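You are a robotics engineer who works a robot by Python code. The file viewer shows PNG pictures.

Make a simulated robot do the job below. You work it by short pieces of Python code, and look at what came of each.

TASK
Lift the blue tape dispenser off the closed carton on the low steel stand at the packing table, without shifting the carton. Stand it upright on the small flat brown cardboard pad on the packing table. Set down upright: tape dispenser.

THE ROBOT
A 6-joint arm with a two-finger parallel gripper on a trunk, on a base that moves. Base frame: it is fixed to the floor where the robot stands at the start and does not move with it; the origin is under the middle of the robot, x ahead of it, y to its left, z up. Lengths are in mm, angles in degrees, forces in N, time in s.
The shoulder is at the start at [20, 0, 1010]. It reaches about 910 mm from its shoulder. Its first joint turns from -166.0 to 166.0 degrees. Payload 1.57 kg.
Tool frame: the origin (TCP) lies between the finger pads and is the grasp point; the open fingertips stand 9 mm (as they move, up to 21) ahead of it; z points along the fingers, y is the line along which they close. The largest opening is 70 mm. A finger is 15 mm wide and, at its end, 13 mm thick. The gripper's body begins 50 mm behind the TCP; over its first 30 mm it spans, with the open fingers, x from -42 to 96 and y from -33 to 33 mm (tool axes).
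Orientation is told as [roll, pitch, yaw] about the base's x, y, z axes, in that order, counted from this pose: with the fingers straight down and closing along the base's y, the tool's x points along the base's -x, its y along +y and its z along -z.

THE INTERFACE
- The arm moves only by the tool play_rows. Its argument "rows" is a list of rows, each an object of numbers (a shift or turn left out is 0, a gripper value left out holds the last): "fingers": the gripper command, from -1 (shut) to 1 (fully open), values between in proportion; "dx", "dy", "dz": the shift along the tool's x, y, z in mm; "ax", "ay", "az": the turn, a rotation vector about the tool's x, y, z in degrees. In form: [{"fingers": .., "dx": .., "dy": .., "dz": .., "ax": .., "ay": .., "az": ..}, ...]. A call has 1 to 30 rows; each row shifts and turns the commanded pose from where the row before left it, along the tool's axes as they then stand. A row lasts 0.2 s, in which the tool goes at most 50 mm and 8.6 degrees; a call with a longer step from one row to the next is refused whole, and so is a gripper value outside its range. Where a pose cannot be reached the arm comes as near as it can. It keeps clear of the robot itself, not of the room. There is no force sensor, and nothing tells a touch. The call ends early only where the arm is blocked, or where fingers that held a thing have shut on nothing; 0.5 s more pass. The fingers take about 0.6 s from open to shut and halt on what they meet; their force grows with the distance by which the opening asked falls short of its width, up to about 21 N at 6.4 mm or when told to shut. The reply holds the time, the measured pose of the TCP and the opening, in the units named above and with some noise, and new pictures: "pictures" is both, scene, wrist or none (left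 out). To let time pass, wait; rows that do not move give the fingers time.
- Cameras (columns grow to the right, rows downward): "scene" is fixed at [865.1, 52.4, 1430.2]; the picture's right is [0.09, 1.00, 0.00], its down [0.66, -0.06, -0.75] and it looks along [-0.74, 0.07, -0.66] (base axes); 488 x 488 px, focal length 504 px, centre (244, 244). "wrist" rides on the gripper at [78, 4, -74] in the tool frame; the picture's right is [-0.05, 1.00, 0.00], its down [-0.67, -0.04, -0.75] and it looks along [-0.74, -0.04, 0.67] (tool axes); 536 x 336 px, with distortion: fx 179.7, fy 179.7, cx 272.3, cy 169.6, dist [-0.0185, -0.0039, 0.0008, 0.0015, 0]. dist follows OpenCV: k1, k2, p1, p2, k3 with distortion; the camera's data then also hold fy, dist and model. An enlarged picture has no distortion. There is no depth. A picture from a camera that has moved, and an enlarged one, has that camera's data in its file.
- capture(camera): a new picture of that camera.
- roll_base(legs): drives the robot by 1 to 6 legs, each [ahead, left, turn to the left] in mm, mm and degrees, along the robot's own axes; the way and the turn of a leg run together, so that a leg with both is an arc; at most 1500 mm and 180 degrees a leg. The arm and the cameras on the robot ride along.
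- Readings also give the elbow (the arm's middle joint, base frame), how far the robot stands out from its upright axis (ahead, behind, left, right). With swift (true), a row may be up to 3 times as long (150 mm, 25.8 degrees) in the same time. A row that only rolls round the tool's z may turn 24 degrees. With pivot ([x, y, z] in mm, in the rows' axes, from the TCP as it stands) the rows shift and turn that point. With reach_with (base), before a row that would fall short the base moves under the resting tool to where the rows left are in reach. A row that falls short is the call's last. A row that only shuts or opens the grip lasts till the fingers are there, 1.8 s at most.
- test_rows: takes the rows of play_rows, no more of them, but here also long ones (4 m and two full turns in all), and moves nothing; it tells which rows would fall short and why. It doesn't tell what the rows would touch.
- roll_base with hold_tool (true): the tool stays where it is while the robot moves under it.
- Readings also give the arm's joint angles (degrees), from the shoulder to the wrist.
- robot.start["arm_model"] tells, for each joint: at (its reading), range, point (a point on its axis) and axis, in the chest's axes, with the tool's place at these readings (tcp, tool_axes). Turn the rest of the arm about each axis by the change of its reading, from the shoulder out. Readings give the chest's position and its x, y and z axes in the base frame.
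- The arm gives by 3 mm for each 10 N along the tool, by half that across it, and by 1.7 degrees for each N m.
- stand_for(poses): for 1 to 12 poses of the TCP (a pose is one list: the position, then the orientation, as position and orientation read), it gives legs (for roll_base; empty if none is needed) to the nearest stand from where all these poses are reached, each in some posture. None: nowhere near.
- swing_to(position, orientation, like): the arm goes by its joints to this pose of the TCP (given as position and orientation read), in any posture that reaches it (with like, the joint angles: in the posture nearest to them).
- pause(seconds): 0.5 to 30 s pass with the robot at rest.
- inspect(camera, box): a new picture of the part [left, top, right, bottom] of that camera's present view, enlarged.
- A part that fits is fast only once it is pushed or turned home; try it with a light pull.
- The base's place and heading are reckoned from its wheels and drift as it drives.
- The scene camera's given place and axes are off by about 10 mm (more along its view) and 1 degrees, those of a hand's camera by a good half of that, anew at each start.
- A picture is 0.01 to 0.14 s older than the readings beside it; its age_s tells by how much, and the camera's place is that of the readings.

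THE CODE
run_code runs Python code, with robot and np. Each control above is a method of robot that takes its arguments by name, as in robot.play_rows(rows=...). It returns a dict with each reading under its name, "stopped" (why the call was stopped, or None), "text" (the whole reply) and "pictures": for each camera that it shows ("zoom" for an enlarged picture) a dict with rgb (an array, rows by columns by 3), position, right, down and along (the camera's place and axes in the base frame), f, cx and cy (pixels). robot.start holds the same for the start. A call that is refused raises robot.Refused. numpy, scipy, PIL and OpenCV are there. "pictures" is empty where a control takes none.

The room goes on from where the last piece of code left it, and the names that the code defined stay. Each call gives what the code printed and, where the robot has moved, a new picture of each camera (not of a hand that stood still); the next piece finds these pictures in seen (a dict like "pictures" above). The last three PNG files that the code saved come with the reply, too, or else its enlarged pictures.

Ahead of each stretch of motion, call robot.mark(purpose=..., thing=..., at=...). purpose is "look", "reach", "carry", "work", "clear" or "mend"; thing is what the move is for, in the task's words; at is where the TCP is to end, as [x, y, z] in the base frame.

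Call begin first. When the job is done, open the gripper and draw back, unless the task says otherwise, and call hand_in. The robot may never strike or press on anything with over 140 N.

Request:
begin()

```text
The code runs in /workdir/runs/start0.
time_s: 0.0
position: [428.1, -45.9, 1057.7]
orientation: [0.0, 0.1, 0.0]
gripper_width: 69.5
joint angles: [6.6, 5.1, 0.0, 110.0, 0.0, 64.8, -6.6]
elbow: [91.7, -5.4, 1363.6]
robot x, y, heading: [1.3, 0.9, -0.2]
stands out: [475.0, 372.0, 343.0, 322.0]
chest position: [0.6, 0.1, 1009.3]
chest axes: [[1.0, 0.0, -0.0009], [0.0, 1.0, -0.0006], [0.0009, 0.0006, 1.0]]
at 0 s; pictures: scene, wrist
```

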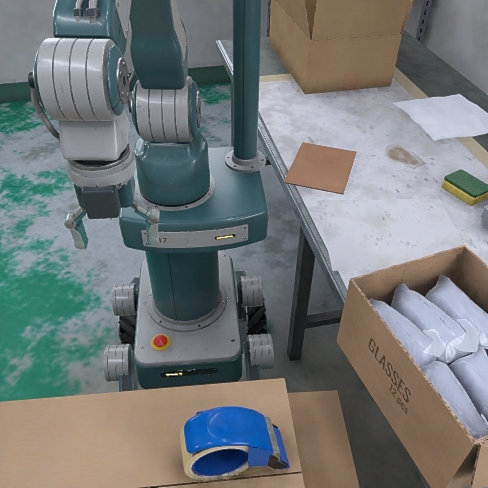

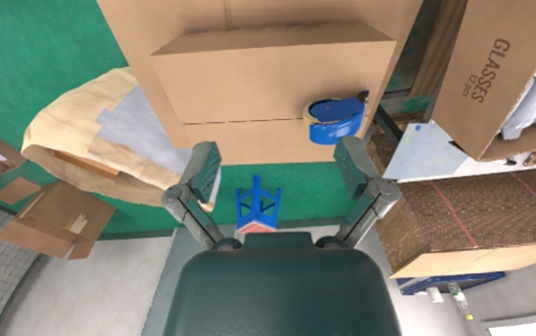

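```python
from PIL import Image
import json
s=robot.start
for k,v in s.items():
    if k!='pictures': print(k,v)
for c,p in s['pictures'].items():
    print(c,{k:v for k,v in p.items() if k!='rgb'})
z1=robot.inspect(camera='scene',box=[160,370,310,488])
z2=robot.inspect(camera='wrist',box=[285,70,395,160])
z3=robot.inspect(camera='scene',box=[250,110,400,230])
for z in (z1,z2,z3):
    p=z['pictures']['zoom']; print({k:(v if k!='rgb' else v.shape) for k,v in p.items()})
```

```text
stopped None
text time_s: 0.0
position: [428.1, -45.9, 1057.7]
orientation: [0.0, 0.1, 0.0]
gripper_width: 69.5
joint angles: [6.6, 5.1, 0.0, 110.0, 0.0, 64.8, -6.6]
elbow: [91.7, -5.4, 1363.6]
robot x, y, heading: [1.3, 0.9, -0.2]
stands out: [475.0, 372.0, 343.0, 322.0]
chest position: [0.6, 0.1, 1009.3]
chest axes: [[1.0, 0.0, -0.0009], [0.0, 1.0, -0.0006], [0.0009, 0.0006, 1.0]]
time_s 0.0
position [428.1, -45.9, 1057.7]
orientation [0.0, 0.1, 0.0]
gripper_width 69.5
joint angles [6.6, 5.1, 0.0, 110.0, 0.0, 64.8, -6.6]
elbow [91.7, -5.4, 1363.6]
robot x, y, heading [1.3, 0.9, -0.2]
stands out [475.0, 372.0, 343.0, 322.0]
chest position [0.6, 0.1, 1009.3]
chest axes [[1.0, 0.0, -0.0009], [0.0, 1.0, -0.0006], [0.0009, 0.0006, 1.0]]
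arm_model {'at': [6.61, 5.15, 0.0, 110.01, -0.01, 64.84, -6.61], 'range': [[-164.0, 164.0], [-84.0, 118.0], [0.0, 0.0], [2.0, 147.0], [-164.0, 164.0], [-115.0, 115.0], [-172.0, 172.0]], 'point': [[19.2, -0.5, -166.4], [19.0, -0.6, 1.1], [28.6, -1.8, 109.4], [88.6, -8.9, 358.5], [207.6, -22.7, 344.3], [426.5, -48.0, 241.1], [426.6, -48.0, 171.1]], 'axis': [[0.0009, 0.0006, -1.0], [0.1152, 0.9933, 0.0007], [0.0, 0.0, 0.0], [0.1152, 0.9933, 0.0007], [0.8996, -0.104, -0.4242], [0.1151, 0.9933, 0.0006], [0.001, 0.0005, -1.0]], 'slides': [False, False, False, False, False, False, False], 'tcp': [426.7, -47.9, 50.0], 'tool_axes': [[-1.0, 0.0, -0.001], [0.0, 1.0, 0.0005], [0.001, 0.0005, -1.0]]}
scene {'position': array([ 865.1,   52.4, 1430.2]), 'right': array([0.0934, 0.9956, 0.    ]), 'down': array([ 0.6605, -0.0619, -0.7483]), 'along': array([-0.745 ,  0.0699, -0.6634]), 'f': 503.7, 'cx': 244.0, 'cy': 244.0, 'age_s': 0.092}
wrist {'position': array([ 350.7,  -41. , 1131.7]), 'right': array([ 0.053 ,  0.9986, -0.0022]), 'down': array([ 0.667 , -0.0338,  0.7442]), 'along': array([ 0.7432, -0.0409, -0.6679]), 'f': 179.7, 'cx': 272.3, 'cy': 169.6, 'fy': 179.7, 'dist': array([-0.0185, -0.0039,  0.0008,  0.0015,  0.    ]), 'model': 'radial', 'age_s': 0.039}
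{'position': array([ 865.1,   52.4, 1430.2]), 'right': array([0.0934, 0.9956, 0.    ]), 'down': array([ 0.6605, -0.0619, -0.7483]), 'along': array([-0.745 ,  0.0699, -0.6634]), 'f': 1638.8, 'cx': 273.3, 'cy': -305.8, 'age_s': 0.092, 'rgb': (488, 488, 3)}
{'position': array([ 350.7,  -41. , 1131.7]), 'right': array([ 0.053 ,  0.9986, -0.0022]), 'down': array([ 0.667 , -0.0338,  0.7442]), 'along': array([ 0.7432, -0.0409, -0.6679]), 'f': 649.7, 'cx': 19.9, 'cy': 366.5, 'age_s': 0.039, 'rgb': (332, 536, 3)}
{'position': array([ 865.1,   52.4, 1430.2]), 'right': array([0.0934, 0.9956, 0.    ]), 'down': array([ 0.6605, -0.0619, -0.7483]), 'along': array([-0.745 ,  0.0699, -0.6634]), 'f': 1638.8, 'cx': -19.5, 'cy': 484.7, 'age_s': 0.092, 'rgb': (488, 488, 3)}
at 0 s; pictures: 002_zoom.png, 003_zoom.png, 004_zoom.png
```

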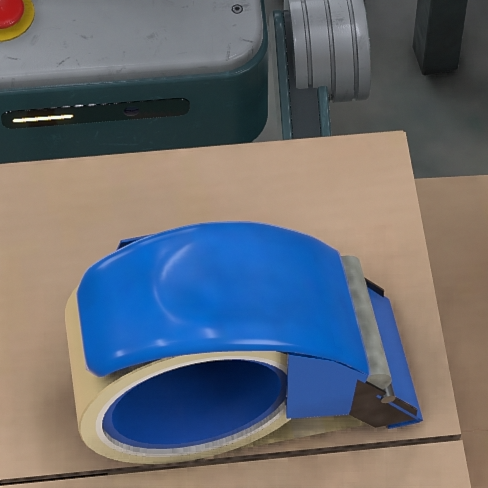

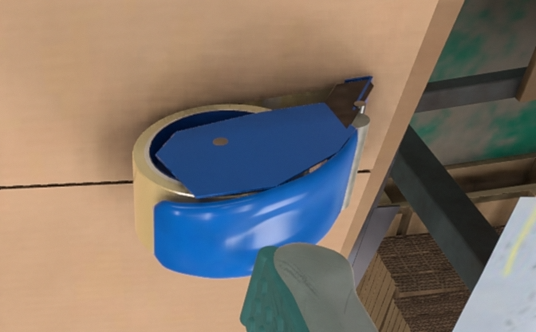

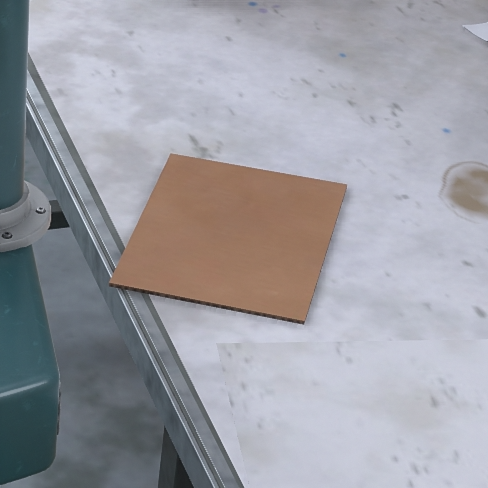

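```python
import cv2
from scipy.spatial.transform import Rotation as Ro
def ray(p,u,v):
    if 'dist' in p and p['dist'] is not None:
        K=np.array([[p['f'],0,p['cx']],[0,p.get('fy',p['f']),p['cy']],[0,0,1]])
        x,y=cv2.undistortPoints(np.array([[[u,v]]],float),K,np.array(p['dist']))[0,0]
    else:
        x=(u-p['cx'])/p['f']; y=(v-p['cy'])/p['f']
    d=np.array(p['along'])+x*np.array(p['right'])+y*np.array(p['down'])
    return np.array(p['position'],float), d/np.linalg.norm(d)
def tri(*rs):
    A=np.zeros((3,3));b=np.zeros(3)
    for o,d in rs:
        M=np.eye(3)-np.outer(d,d);A+=M;b+=M@o
    X=np.linalg.solve(A,b)
    return X.round(1),[round(float(np.linalg.norm(np.cross(X-o,d))),1) for o,d in rs]
def onz(p,u,v,z):
    o,d=ray(p,u,v);return (o+d*(z-o[2])/d[2]).round(1)
def proj(p,X):
    X=np.array(X,float)-p['position'];c=np.array([X@p['right'],X@p['down'],X@p['along']])
    if 'dist' in p:
        K=np.array([[p['f'],0,p['cx']],[0,p.get('fy',p['f']),p['cy']],[0,0,1]])
        return cv2.projectPoints(c[None],np.zeros(3),np.zeros(3),K,np.array(p['dist']))[0][0,0]
    return np.array([p['cx']+p['f']*c[0]/c[2],p['cy']+p['f']*c[1]/c[2]])
S0=s['pictures']['scene'];W0=s['pictures']['wrist']
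Z1,Z2,Z3=[z['pictures']['zoom'] for z in (z1,z2,z3)]
print('carton corner near/left',tri(ray(Z1,404,131),ray(W0,396,41)))
print('seam end',tri(ray(Z1,461,437),ray(Z2,362,173)))
print('blade tip near',tri(ray(Z1,385,291),ray(Z2,372,78)))
print('roller near',tri(ray(Z1,350,257),ray(Z2,362,119)))
print('cover rear corner near',tri(ray(Z1,82,280),ray(Z2,156,203)))
print('cover rear corner far',tri(ray(Z1,92,373),ray(Z2,157,262)))
def big(p,name,k=2):
    Image.fromarray(p['rgb']).resize((p['rgb'].shape[1]*k,p['rgb'].shape[0]*k),Image.LANCZOS).save(name)
big(S0,'a.png');big(W0,'b.png');big(Z1,'c.png')
```

```text
carton corner near/left (array([437.1, 156.2, 775.9]), [3.4, 3.4])
seam end (array([580.2, 155.7, 775. ]), [1.5, 1.5])
blade tip near (array([518.1, 135.6, 781.6]), [3.7, 3.7])
roller near (array([521.6, 119.1, 818.1]), [3.6, 3.6])
cover rear corner near (array([542.1,  13.2, 853.3]), [3.3, 3.3])
cover rear corner far (array([579.2,  17. , 854.3]), [3.7, 3.7])
at 0 s; pictures: a.png, b.png, c.png
```

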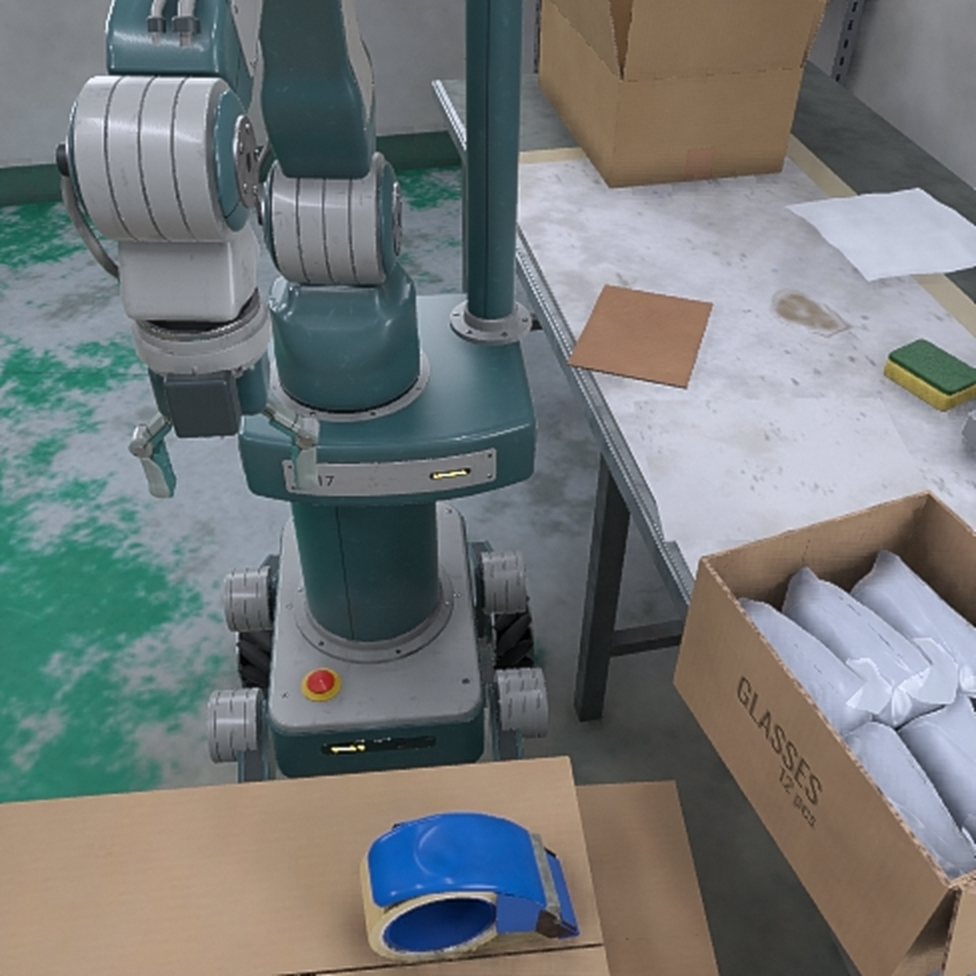

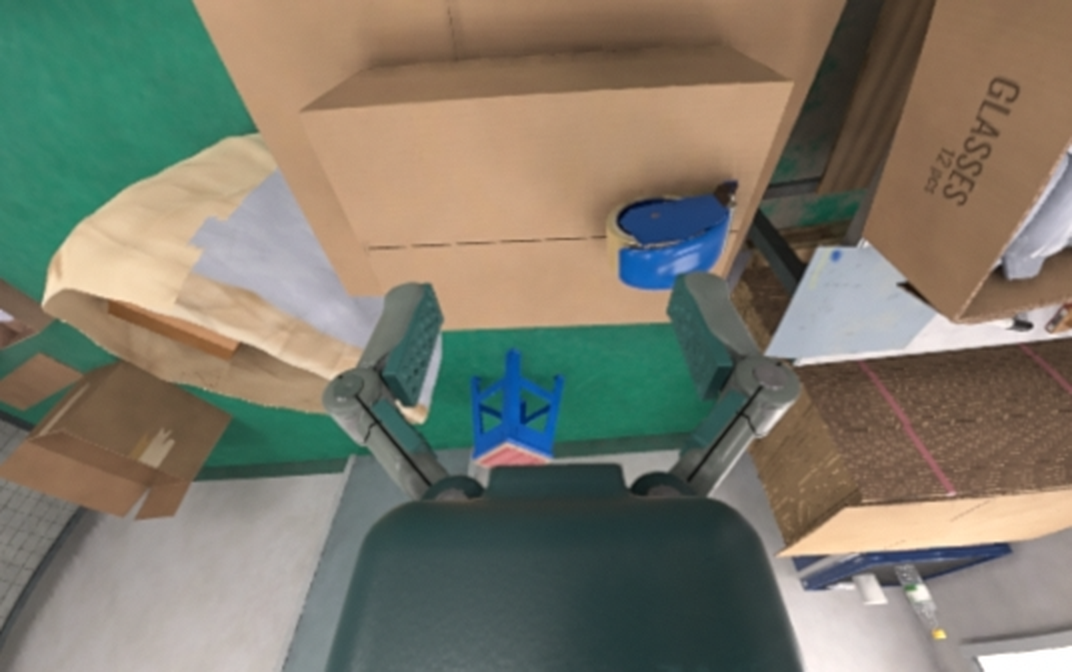

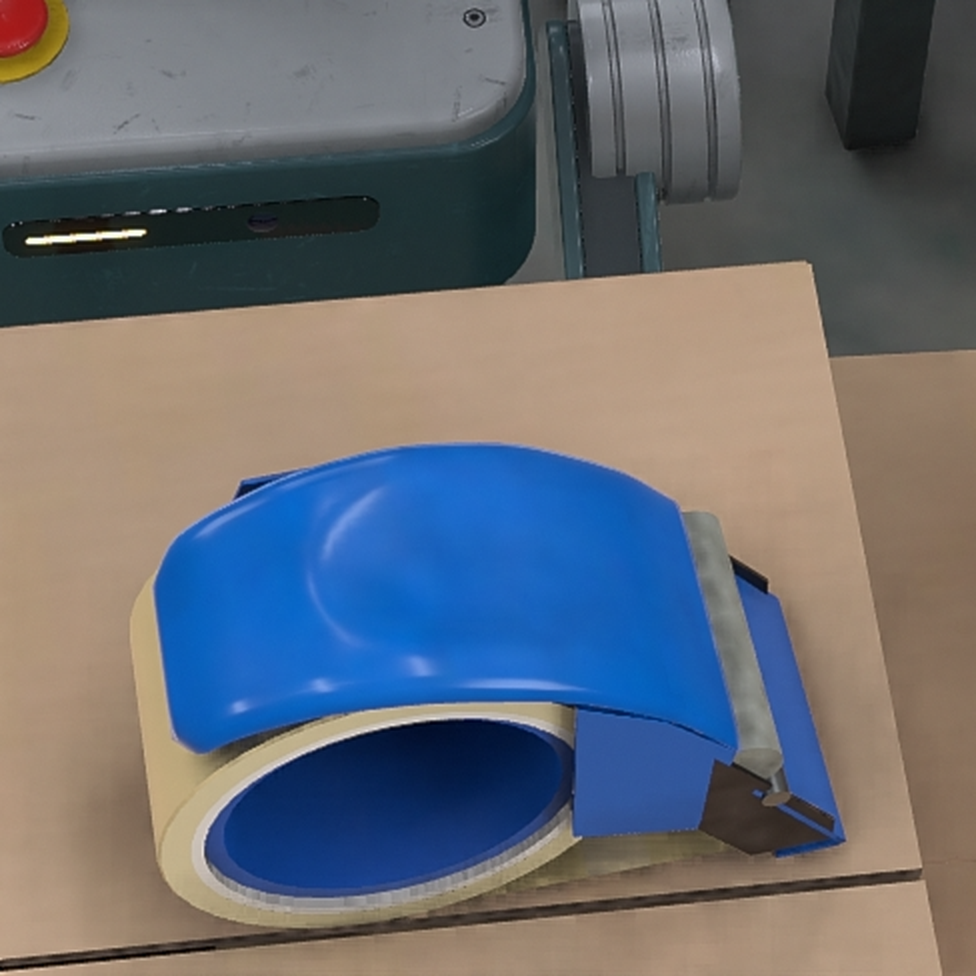

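```python
def zoom(cam,box,name=None,k=2):
    p=robot.inspect(camera=cam,box=box)['pictures']['zoom']
    if name: big(p,name,k)
    return p
Z4=zoom('wrist',[295,82,380,150],'a.png')
Z5=zoom('scene',[55,170,175,290],'b.png')
Z6=zoom('scene',[175,370,295,488],'c.png')
print(proj(S0,[428,-46-35,1049]),proj(S0,[428,-46+35,1049]))
print(proj(Z5,[428,-46-35,1049])*2,proj(Z5,[428,-46+35,1049])*2)
```

```text
[ 90.34381133 248.2519336 ] [152.79975098 244.41400907]
[287.38978564 636.38441919] [795.39452007 605.16747105]
at 0 s; pictures: a.png, b.png, c.png
```

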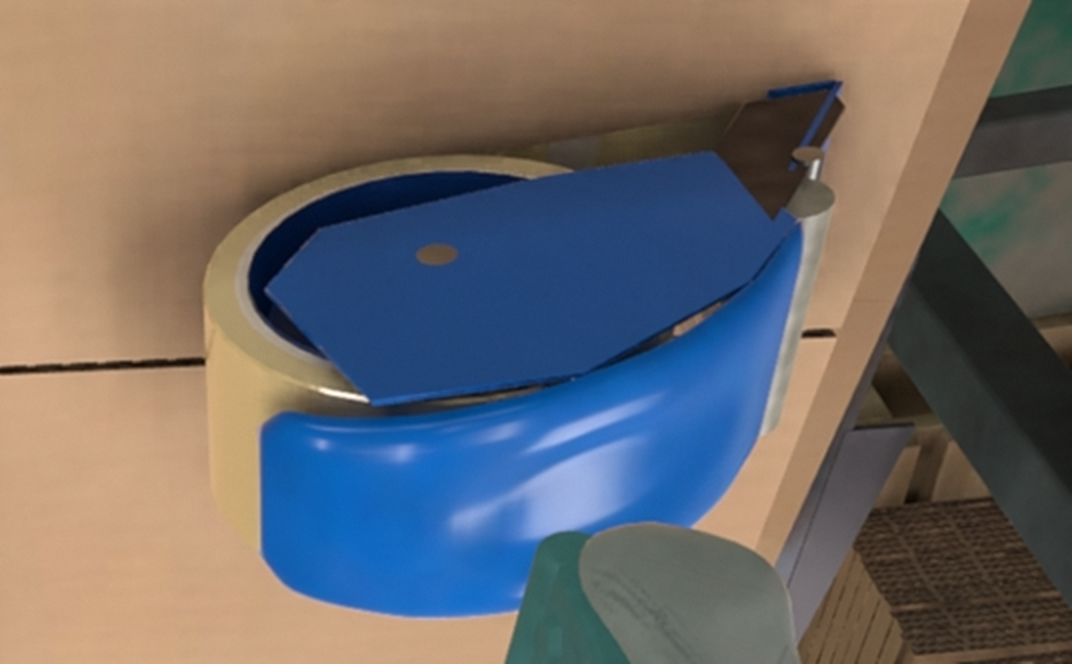

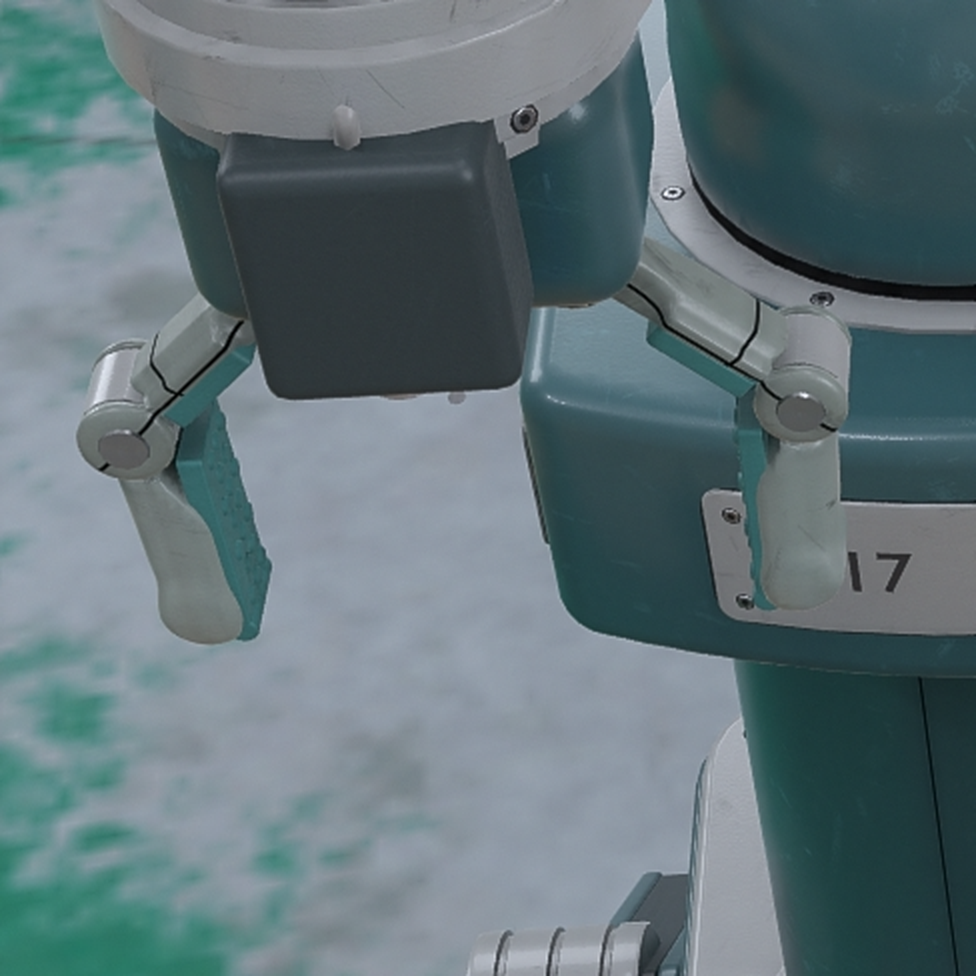

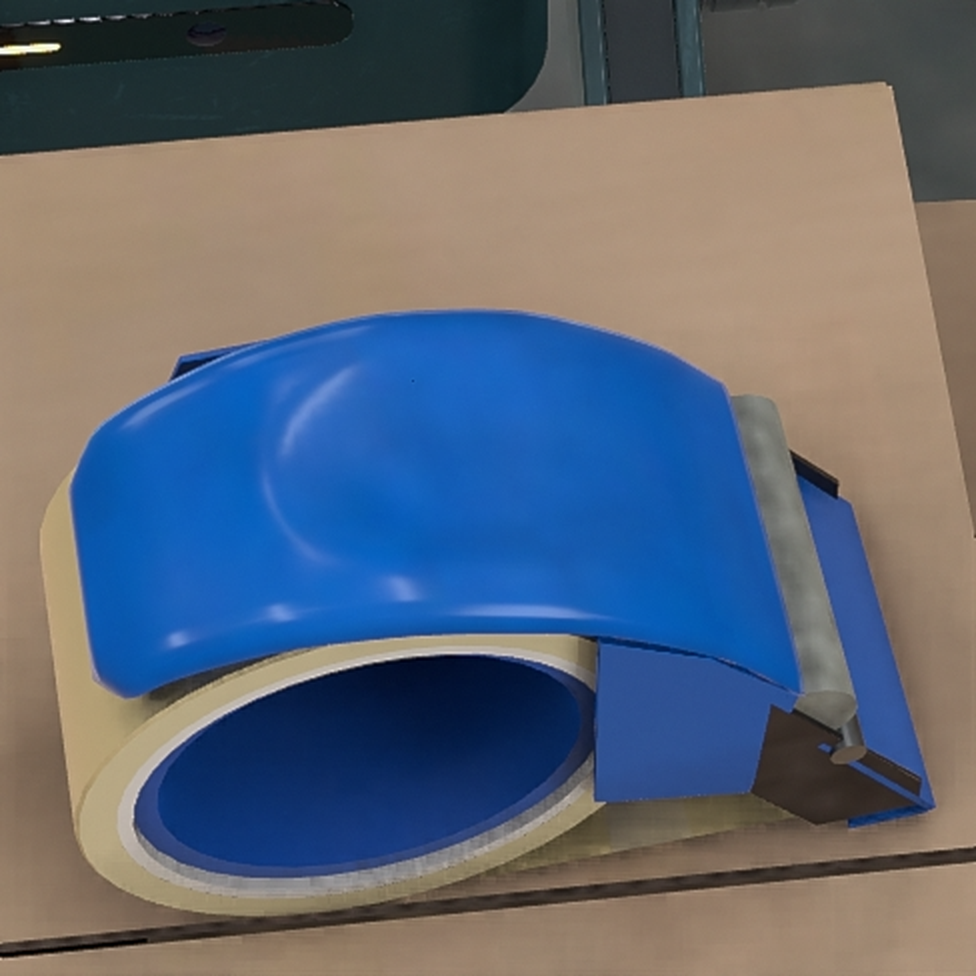

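```python
Z7=zoom('wrist',[370,0,536,180],'a.png')
Z8=zoom('scene',[320,230,488,460],'b.png')
for n,a,b in [('plate top',(180,356),(371,404)),('cover front near',(724,385),(801,222)),('metal tip',(838,484),(844,106)),('blade near',(852,502),(840,82))]:
    print(n,tri(ray(Z6,a[0]/2,a[1]/2),ray(Z4,b[0]/2,b[1]/2)))
print('blade far',onz(Z6,935/2,806/2,782),'near',onz(Z6,852/2,502/2,782))
print('cover front far',onz(Z6,801/2,692/2,822),'near',onz(Z6,724/2,385/2,822))
print('box top corner',tri(ray(S0,475,441),ray(W0,480,160)))
for z in (700,740,780,820):
    P=np.array([onz(Z3,u,v,z) for u,v in [(170,153),(347,184),(304,320),(109,283)]])
    print(z,P.tolist(),P.mean(0),np.linalg.norm(P-np.roll(P,1,0),axis=1).round(1))
```

```text
plate top (array([532.8,  29.1, 864. ]), [3.8, 3.8])
cover front near (array([522.9, 114.3, 825.7]), [4.0, 4.0])
metal tip (array([520.2, 135.2, 786.1]), [4.2, 4.2])
blade near (array([519.3, 137.7, 777.3]), [3.7, 3.7])
blade far [575.8 139.3 782. ] near [523.6 133.7 782. ]
cover front far [574.5 116.4 822. ] near [522.8 111.  822. ]
box top corner (array([610.7, 341. , 890.1]), [5.0, 5.0])
700 [[-372.8, 334.2, 700.0], [-308.2, 474.2, 700.0], [-119.3, 390.9, 700.0], [-181.7, 251.3, 700.0]] [-245.5   362.65  700.  ] [208.3 154.2 206.5 152.9]
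740 [[-305.0, 318.7, 740.0], [-243.9, 451.1, 740.0], [-65.4, 372.3, 740.0], [-124.3, 240.4, 740.0]] [-184.65   345.625  740.   ] [196.9 145.8 195.1 144.5]
780 [[-237.2, 303.3, 780.0], [-179.6, 428.0, 780.0], [-11.4, 353.8, 780.0], [-67.0, 229.5, 780.0]] [-123.8   328.65  780.  ] [185.5 137.4 183.8 136.2]
820 [[-169.4, 287.9, 820.0], [-115.3, 404.9, 820.0], [42.5, 335.3, 820.0], [-9.6, 218.6, 820.0]] [-62.95  311.675 820.   ] [174.2 128.9 172.5 127.8]
at 0 s; pictures: a.png, b.png
```

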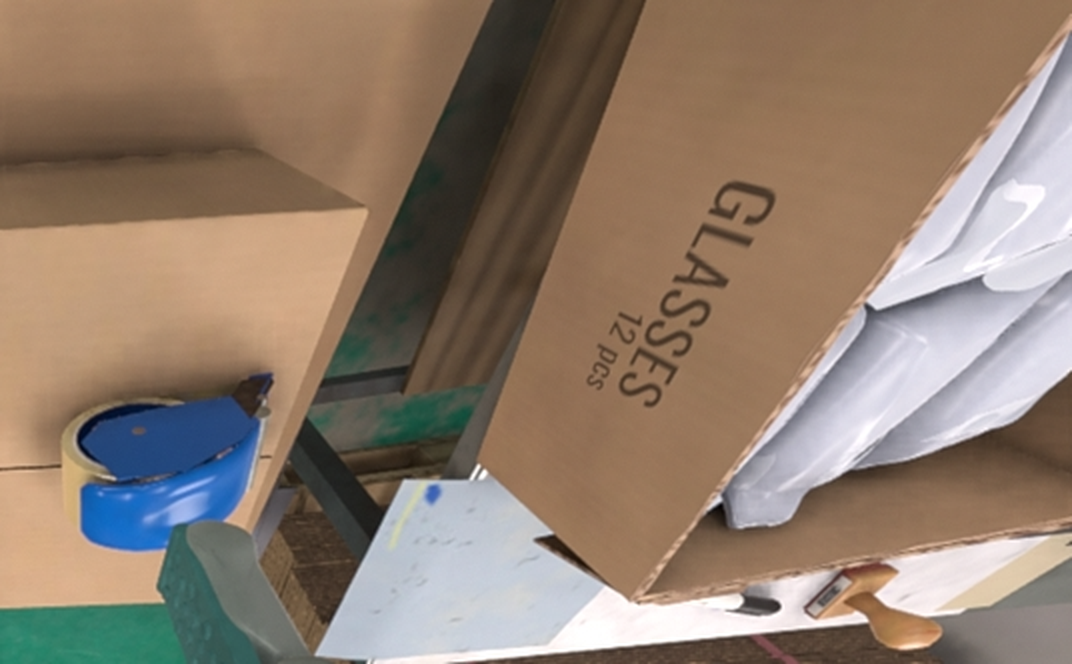

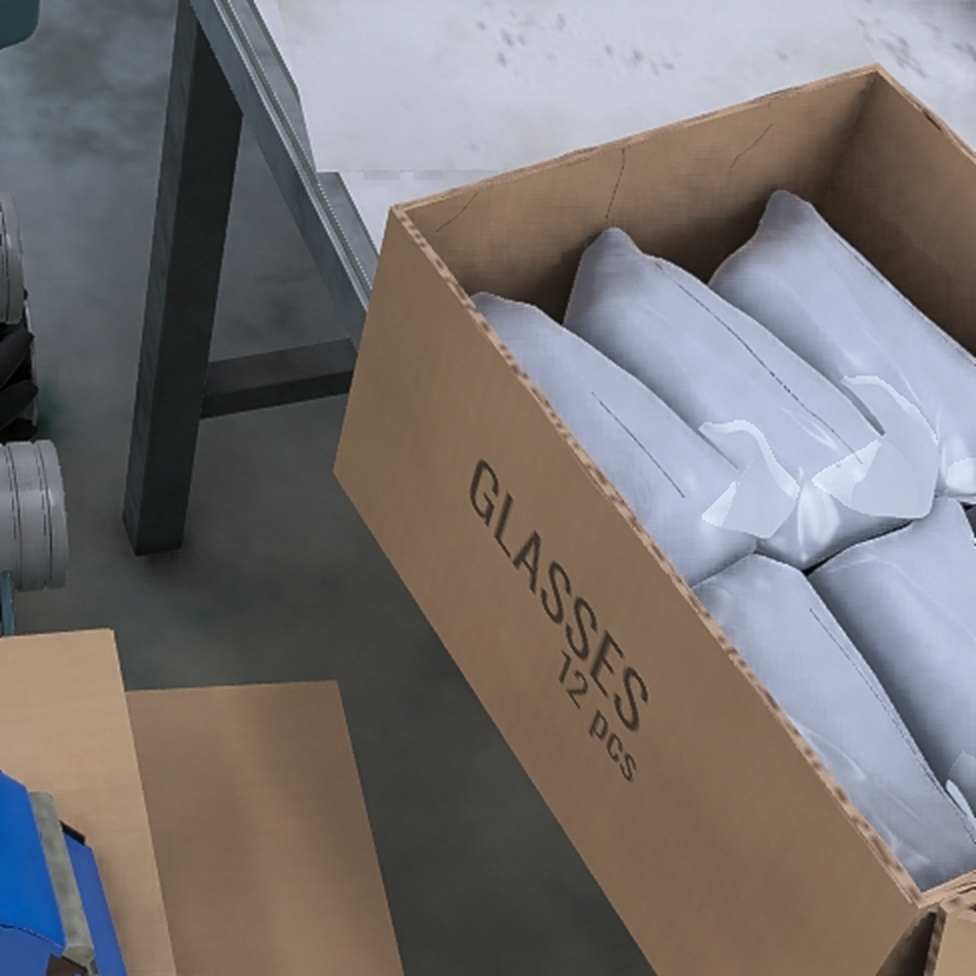

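```python
from scipy.optimize import least_squares
R0=np.diag([-1.,1,-1])
def Rof(o): return Ro.from_euler('xyz',o,degrees=True).as_matrix()@R0
def corr(p,c):
    # c: shift(3), rotvec deg(3), in the camera's own axes
    B=np.array([p['right'],p['down'],p['along']]).T
    q=dict(p); q['position']=np.array(p['position'])+B@c[:3]
    B2=B@Ro.from_rotvec(c[3:6],degrees=True).as_matrix()
    q['right'],q['down'],q['along']=B2.T
    return q
pairs=[((Z6,180,356),(Z4,371,404)),((Z6,724,385),(Z4,801,222)),((Z6,838,484),(Z4,844,106)),((Z6,852,502),(Z4,840,82)),
((Z6,889,84),(Z7,367,208)),((Z8,918,907),(Z7,636,601)),((Z8,632,779),(Z7,590,388)),((Z8,564,656),(Z7,640,317))]
known=[((Z5,262,604),np.array([428.1,-45.9-34.75,1048.7])),((Z5,757,577),np.array([428.1,-45.9+34.75,1048.7]))]
def res(x):
    cs,cw=x[:6],x[6:12];r=list(cs/np.array([6,6,10,.6,.6,.6]))+list(cw/np.array([3,3,5,.35,.35,.35]))
    for i,(a,b) in enumerate(pairs):
        X=x[12+3*i:15+3*i]
        for (p,u,v),c in((a,cs),(b,cw)):
            o,d=ray(corr(p,c),u/2,v/2);r+=list(np.cross(X-o,d)/0.7)
    for (p,u,v),X in known:
        o,d=ray(corr(p,cs),u/2,v/2);r+=list(np.cross(X-o,d)/1.5)
    return np.array(r)
x0=np.concatenate([np.zeros(12)]+[tri(ray(a[0],a[1]/2,a[2]/2),ray(b[0],b[1]/2,b[2]/2))[0] for a,b in pairs])
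sol=least_squares(res,x0);cs,cw=sol.x[:6],sol.x[6:12]
print(cs.round(2),cw.round(2),sol.cost);print(sol.x[12:].reshape(-1,3).round(1))
for z in (700,720,740,760): print(z,onz(corr(Z7,cw),239,230.5,z),onz(corr(Z8,cs),333/2,470/2,z))
print(onz(corr(Z8,cs),391/2,207/2,890),onz(corr(Z8,cs),877/2,65/2,890))
for yaw,y2 in((90,180),(90,160),(90,90),(90,67),(-90,0),(-90,67)):
    print(yaw,y2,robot.stand_for(poses=[[550,60,850,0,0,yaw],[-185,350,820,0,0,y2],[-185,350,950,0,0,y2]])['text'])
```

```text
[ 3.88  0.04 -2.88 -0.31  0.13 -0.45] [-1.03 -0.2   4.12  0.11 -0.19  0.05] 2.3448063424499495
[[536.7  31.6 857.7]
 [526.9 118.1 818.7]
 [524.2 139.4 778.3]
 [523.3 142.  769.4]
 [439.9 161.5 767.1]
 [618.9 344.5 885.6]
 [529.3 316.4 796.9]
 [487.2 305.5 804.4]]
700 [640.7 374.  700. ] [327.6 277.1 700. ]
720 [627.3 354.6 720. ] [342.4 271.  720. ]
740 [613.9 335.2 740. ] [357.1 265.  740. ]
760 [600.5 315.8 760. ] [371.9 258.9 760. ]
[356.6 266.1 890. ] [298.  469.4 890. ]
90 180 legs: [[0.0, 0.0, 30.0]]
90 160 legs: [[0.0, 0.0, 30.0]]
90 90 legs: [[0.0, 0.0, 30.0]]
90 67 legs: [[0.0, 0.0, 30.0]]
-90 0 legs: [[0.0, 0.0, 30.0]]
-90 67 legs: [[0.0, 0.0, 30.0]]
at 0 s; pictures: scene, wrist
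```

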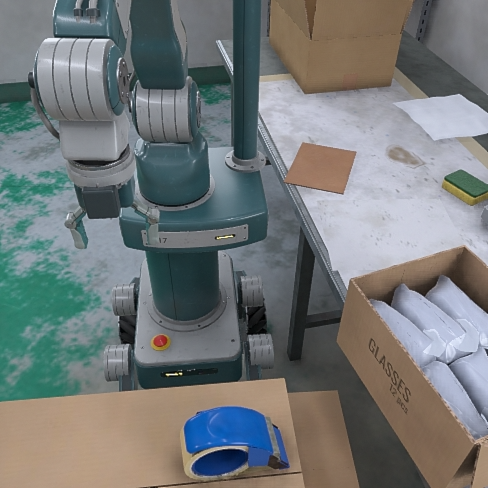

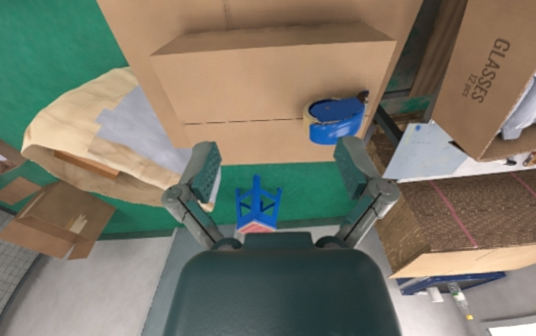

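```python
Sc=corr(S0,cs)
print('leg foot',onz(corr(Z8,cs),135/2,555/2,0),onz(corr(Z8,cs),183/2,548/2,0),onz(corr(Z8,cs),122/2,517/2,0))
print('wall foot',onz(Sc,10,102,0),onz(Sc,215,84,0))
print('wheel',onz(Sc,273,350,200),onz(Sc,263,290,200),onz(Sc,105,362,200),onz(Sc,266,320,80))
print('mast',onz(Sc,245,161,843))
print('table edge',onz(Sc,217,42,735),onz(Sc,259,125,735),onz(Sc,340,290,735))
def rows_between(p0,Ra,p1,Rb):
    d=Ra.T@(np.array(p1,float)-np.array(p0,float));a=Ro.from_matrix(Ra.T@Rb).as_rotvec(degrees=True)
    return dict(zip(('dx','dy','dz','ax','ay','az'),map(float,np.r_[d,a])))
def mkrows(p,R,poses):
    out=[]
    for q,Rq in poses:
        out.append(rows_between(p,R,q,Rq));p,R=q,Rq
    return out
p0=np.array(s['position']);Ra=Rof(s['orientation'])
for px in (-190,-100,-30,30,100,160):
    r=robot.test_rows(rows=mkrows(p0,Ra,[([553,62,950],Rof([0,0,90])),([553,62,840],Rof([0,0,90])),([520,62,950],Rof([0,0,90])),([330,280,950],Rof([0,0,120])),([px,350,900],Rof([0,0,70])),([px,350,810],Rof([0,0,70]))]))
    print(px,r['text'])
Z9=zoom('scene',[90,200,330,440],'a.png')
Z10=zoom('scene',[170,0,400,230],'b.png')
```

```text
leg foot [-119.6  311.7    0. ] [-123.   351.1    0. ] [-156.9  307.    -0. ]
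wall foot [-2147. -1110.     0.] [-2311.5   161.9     0. ]
wheel [-23.7 232.2 200. ] [-266.9  231.2  200. ] [ -23.  -258.8  200. ] [-237.  242.   80.]
mast [-52.1 145.7 843. ]
table edge [-1044.2   132.3   735. ] [-403.   218.4  735. ] [237.8 299.9 735. ]
-190 would fall short: row 5, 6 (row 5: the arm would meet the robot's body; short by 197.0 mm and 19.0 degrees; no clear posture reaches the last pose from here; it does with the base 141.0 mm ahead and 141.0 to the left; with reach_with the robot looks for a place from which the rows are in reach)
-100 would fall short: row 5, 6 (row 5: the arm would meet the robot's body; short by 106.0 mm and 12.0 degrees; no clear posture reaches the last pose from here; it does with the base -200.0 mm ahead and 0.0 to the left; with reach_with the robot looks for a place from which the rows are in reach)
-30 would fall short: row 5, 6 (row 5: the arm would meet the robot's body; short by 44.0 mm and 6.0 degrees; no clear posture reaches the last pose from here; it does with the base -71.0 mm ahead and 71.0 to the left; it does with the tool turned by [-6.0, 14.0, 0.0] degrees about the base axes; with reach_with the robot looks for a place from which the rows are in reach)
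30 every row is in reach
100 every row is in reach
160 every row is in reach
at 0 s; pictures: scene, wrist, a.png, b.png
```

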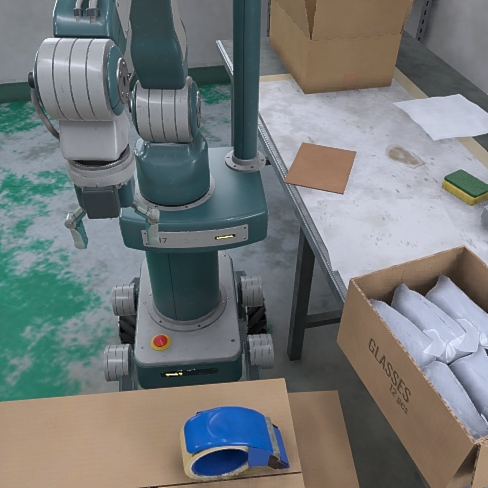

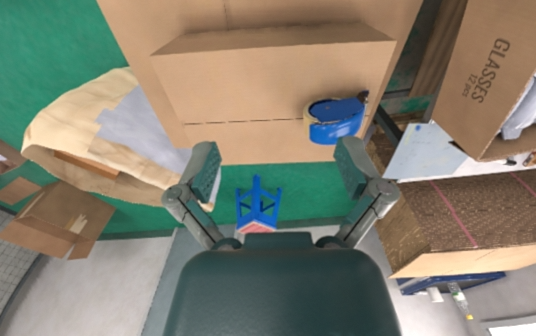

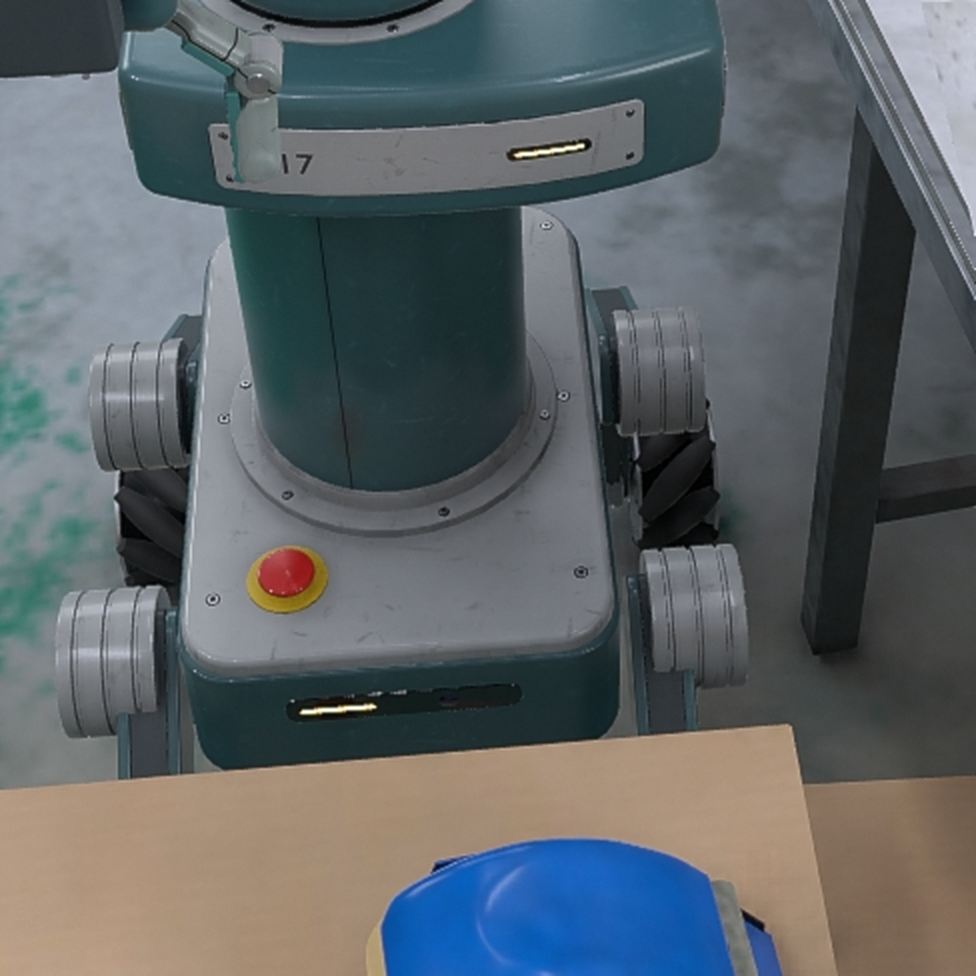

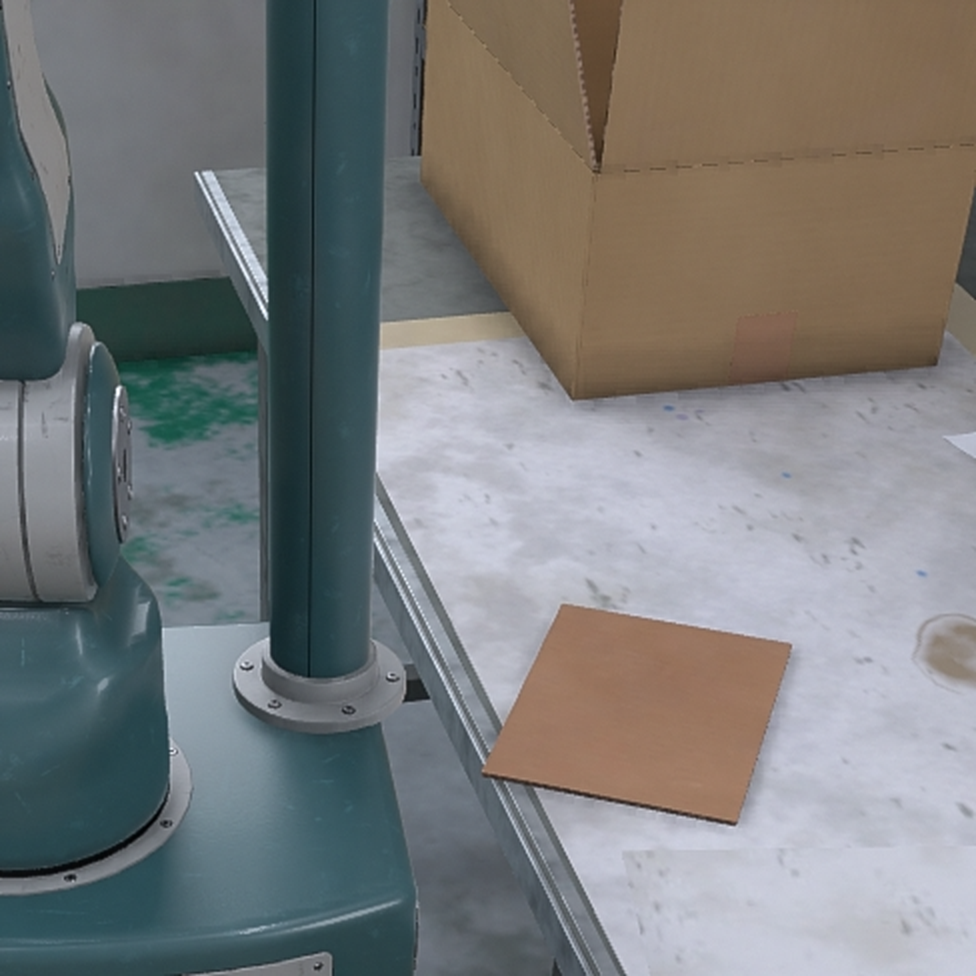

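```python
Z6c=corr(Z6,cs);Z4c=corr(Z4,cw)
a=onz(Z6c,935/2,806/2,770);b=onz(Z6c,852/2,502/2,770);print(a,b,np.degrees(np.arctan2(*(a-b)[[1,0]])),np.linalg.norm(a-b))
a=onz(Z6c,801/2,692/2,819);b=onz(Z6c,724/2,385/2,819);print(a,b,np.degrees(np.arctan2(*(a-b)[[1,0]])),np.linalg.norm(a-b))
O=(a+b)/2;th=np.radians(5.6);n=np.array([np.cos(th),np.sin(th),0]);l=np.array([-np.sin(th),np.cos(th),0])
def onpl(p,u,v,off):
    o,d=ray(p,u,v);X=o+d*((O+n*off-o)@n)/(d@n);return np.array([(X-O)@l,X[2]]).round(1)
def circ(P):
    P=np.array(P);A=np.c_[2*P,np.ones(len(P))];x=np.linalg.lstsq(A,(P**2).sum(1),rcond=None)[0];return x[:2].round(1),np.sqrt(x[2]+x[:2]@x[:2]).round(1)
P=[onpl(Z6c,u/2,v/2,24) for u,v in[(76,820),(100,877),(170,907),(260,915),(400,893),(520,850),(140,722),(220,680)]];print('far',circ(P))
P=[onpl(Z4c,u/2,v/2,-24) for u,v in[(204,290),(225,240),(300,188),(400,160),(470,155),(560,167),(240,350),(320,390)]];print('near',circ(P))
print('near plate',[onpl(Z4c,u/2,v/2,-27).tolist() for u,v in[(371,404),(265,291),(318,229),(712,152),(775,220),(580,374),(437,254)]])
print('far plate',[onpl(Z6c,u/2,v/2,27).tolist() for u,v in[(598,640),(596,800),(752,792),(772,706),(716,660)]])
print('cover far',[onpl(Z6c,u/2,v/2,26).tolist() for u,v in[(135,697),(250,660),(400,635),(520,632),(600,636),(716,657)]])
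print('cover near',[onpl(Z4c,u/2,v/2,-26).tolist() for u,v in[(290,412),(400,416),(500,402),(600,372),(700,325),(770,262)]])
print(O,O-50*l)
```

```text
[576.5 148.2 770. ] [523.4 142.2 770. ] 6.446755379104553 53.437907893180125
[578.9 123.6 819. ] [527.1 118.  819. ] 6.170175095029608 52.10182338459946
far (array([-68.7, 812.7]), np.float64(43.4))
near (array([-66.2, 814.7]), np.float64(45.7))
near plate [[-87.8, 860.7], [-101.0, 818.5], [-87.5, 798.0], [-7.8, 789.5], [-4.7, 818.0], [-51.1, 859.7], [-66.9, 813.6]]
far plate [[-32.0, 849.7], [-31.6, 797.2], [-6.5, 789.8], [-4.4, 818.2], [-13.8, 836.6]]
cover far [[-99.8, 855.7], [-82.9, 860.6], [-61.1, 860.0], [-43.5, 854.4], [-31.5, 848.7], [-13.6, 835.5]]
cover near [[-101.8, 858.6], [-83.2, 864.0], [-65.8, 863.6], [-47.2, 858.4], [-27.0, 847.9], [-9.4, 830.5]]
[553.  120.8 819. ] [557.87914499  71.03863    819.        ]
at 0 s; pictures: none, as the robot has not moved
```

```python
from scipy.interpolate import PchipInterpolator, CubicSpline
last=s
def plan(wps,vmax=40,wmax=7.8,nmin=3,start=None):
    st=start or last
    p=np.array(st['position'],float);o=np.array(st['orientation'],float)
    W=np.array([np.r_[p,o]]+[np.array(w,float) for w in wps])
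    W[:,5]=np.degrees(np.unwrap(np.radians(W[:,5])))
    seg=np.maximum(np.linalg.norm(np.diff(W[:,:3],axis=0),axis=1)/vmax,np.linalg.norm(np.diff(W[:,3:],axis=0),axis=1)/wmax)
    t=np.r_[0,np.cumsum(seg)];f=PchipInterpolator(t,W)
    tt=np.linspace(0,t[-1],400);Q=f(tt)
    c=np.r_[0,np.cumsum(np.maximum(np.linalg.norm(np.diff(Q[:,:3],axis=0),axis=1)/vmax,np.linalg.norm(np.diff(Q[:,3:],axis=0),axis=1)/wmax))]
    N=nmin
    while True:
        w=np.minimum(1,np.minimum(np.arange(N)+1,N-np.arange(N))/2.5)
        if w.sum()>=c[-1]:break
        N+=1
    Q=f(np.interp(np.cumsum(w)/w.sum()*c[-1],c,tt))
    return mkrows(p,Rof(o),[(q[:3],Rof(q[3:])) for q in Q])
def play(rows,**k):
    global last
    last=robot.play_rows(rows=rows,**k);print(last['stopped'],last['text']);return last
rows=plan([[555.5,92,920,0,0,96]])
print(len(rows),robot.test_rows(rows=rows)['text'])
robot.mark(purpose='reach',thing='blue tape dispenser',at=[555.5,92,836])
play(rows)
Wa=zoom('wrist',[190,60,360,230],'a.png')
Sa=zoom('scene',[150,300,330,488],'b.png')
```

```text
14 every row is in reach
None time_s: 3.4
position: [556.6, 91.6, 919.3]
orientation: [-0.2, -0.1, 95.9]
gripper_width: 69.5
joint angles: [-9.6, 33.2, 0.0, 92.9, 0.1, 53.7, -86.4]
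elbow: [246.4, 38.2, 1291.0]
joints allow a turn about the tool's z of: [250.0, -80.0]
robot x, y, heading: [1.3, 0.9, -0.2]
stands out: [609.0, 372.0, 343.0, 322.0]
chest position: [1.6, 0.6, 1008.4]
chest axes: [[1.0, 0.0, -0.0015], [0.0, 1.0, -0.0011], [0.0015, 0.0011, 1.0]]
at 3 s; pictures: scene, wrist, a.png, b.png
```

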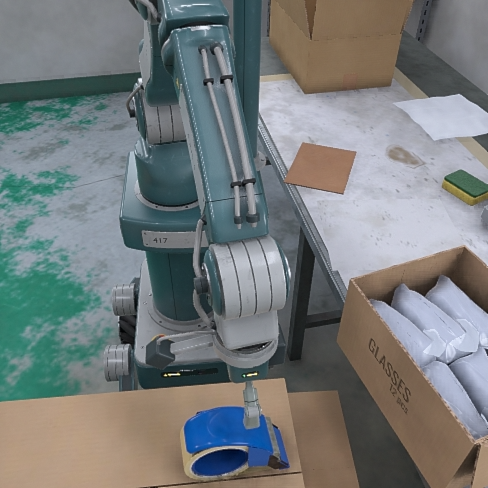

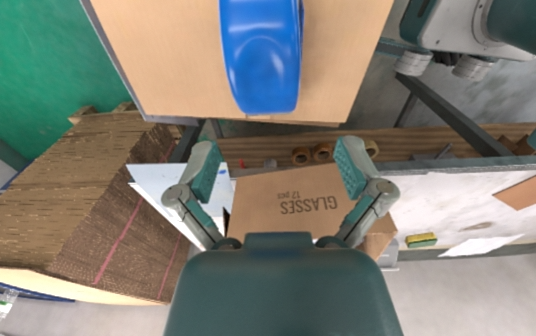

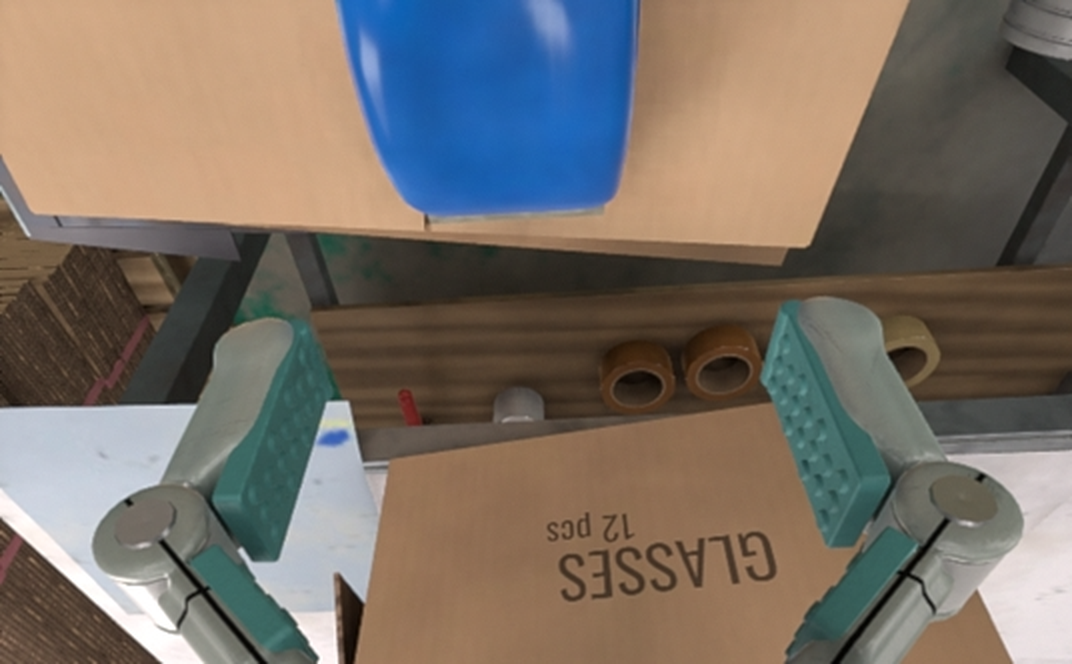

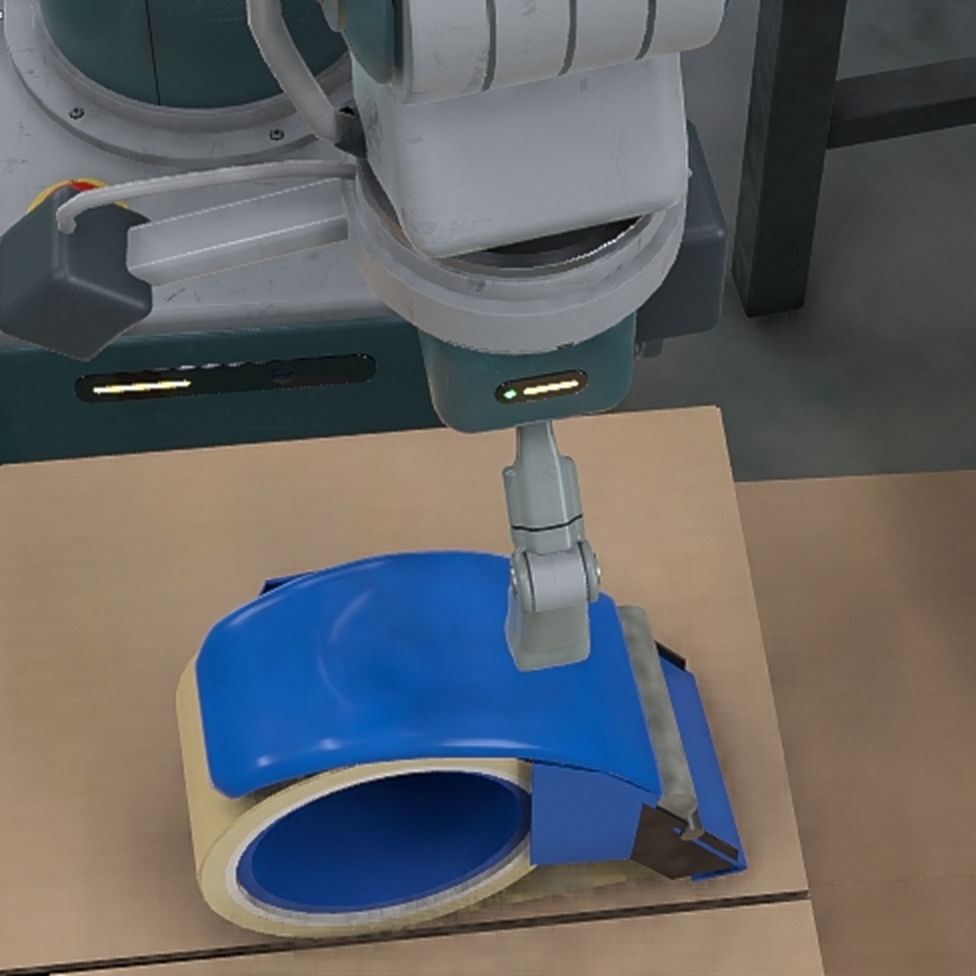

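```python
W1=seen['wrist'];T1=dict(last)
Wb=zoom('wrist',[170,0,360,125],'a.png')
Wc=zoom('wrist',[455,150,536,240],'b.png')
Wd=zoom('wrist',[380,200,536,270],'c.png')
print({k:v for k,v in Wb.items() if k!='rgb'})
Rt=Rof(last['orientation']);pt=np.array(last['position'])
for c in (np.zeros(6),cw):
    q=corr(Wa,c)
    print([ (proj(q,pt+Rt@np.array(v))*2).round() for v in([7.5,-34.75,9],[-7.5,-34.75,9],[7.5,34.75,9],[-7.5,34.75,9])])
    print(proj(q,[439.9,161.5,767.1])*2,proj(q,[529.3,316.4,796.9])*2)
```

```text
{'position': array([558.7,  13.8, 993.5]), 'right': array([-9.988e-01, -4.870e-02, -5.000e-04]), 'down': array([-0.0329,  0.6669,  0.7444]), 'along': array([-0.036 ,  0.7436, -0.6676]), 'f': 454.8, 'cx': 288.6, 'cy': 444.8, 'age_s': 0.033}
[array([293., 343.]), array([319., 408.]), array([738., 323.]), array([723., 392.])]
[817.54153604 256.34684204] [554.74430156 538.36353419]
[array([293., 342.]), array([320., 410.]), array([756., 321.]), array([739., 393.])]
[827.2191055  255.04141803] [559.45887568 541.38383654]
at 3 s; pictures: a.png, b.png, c.png
```

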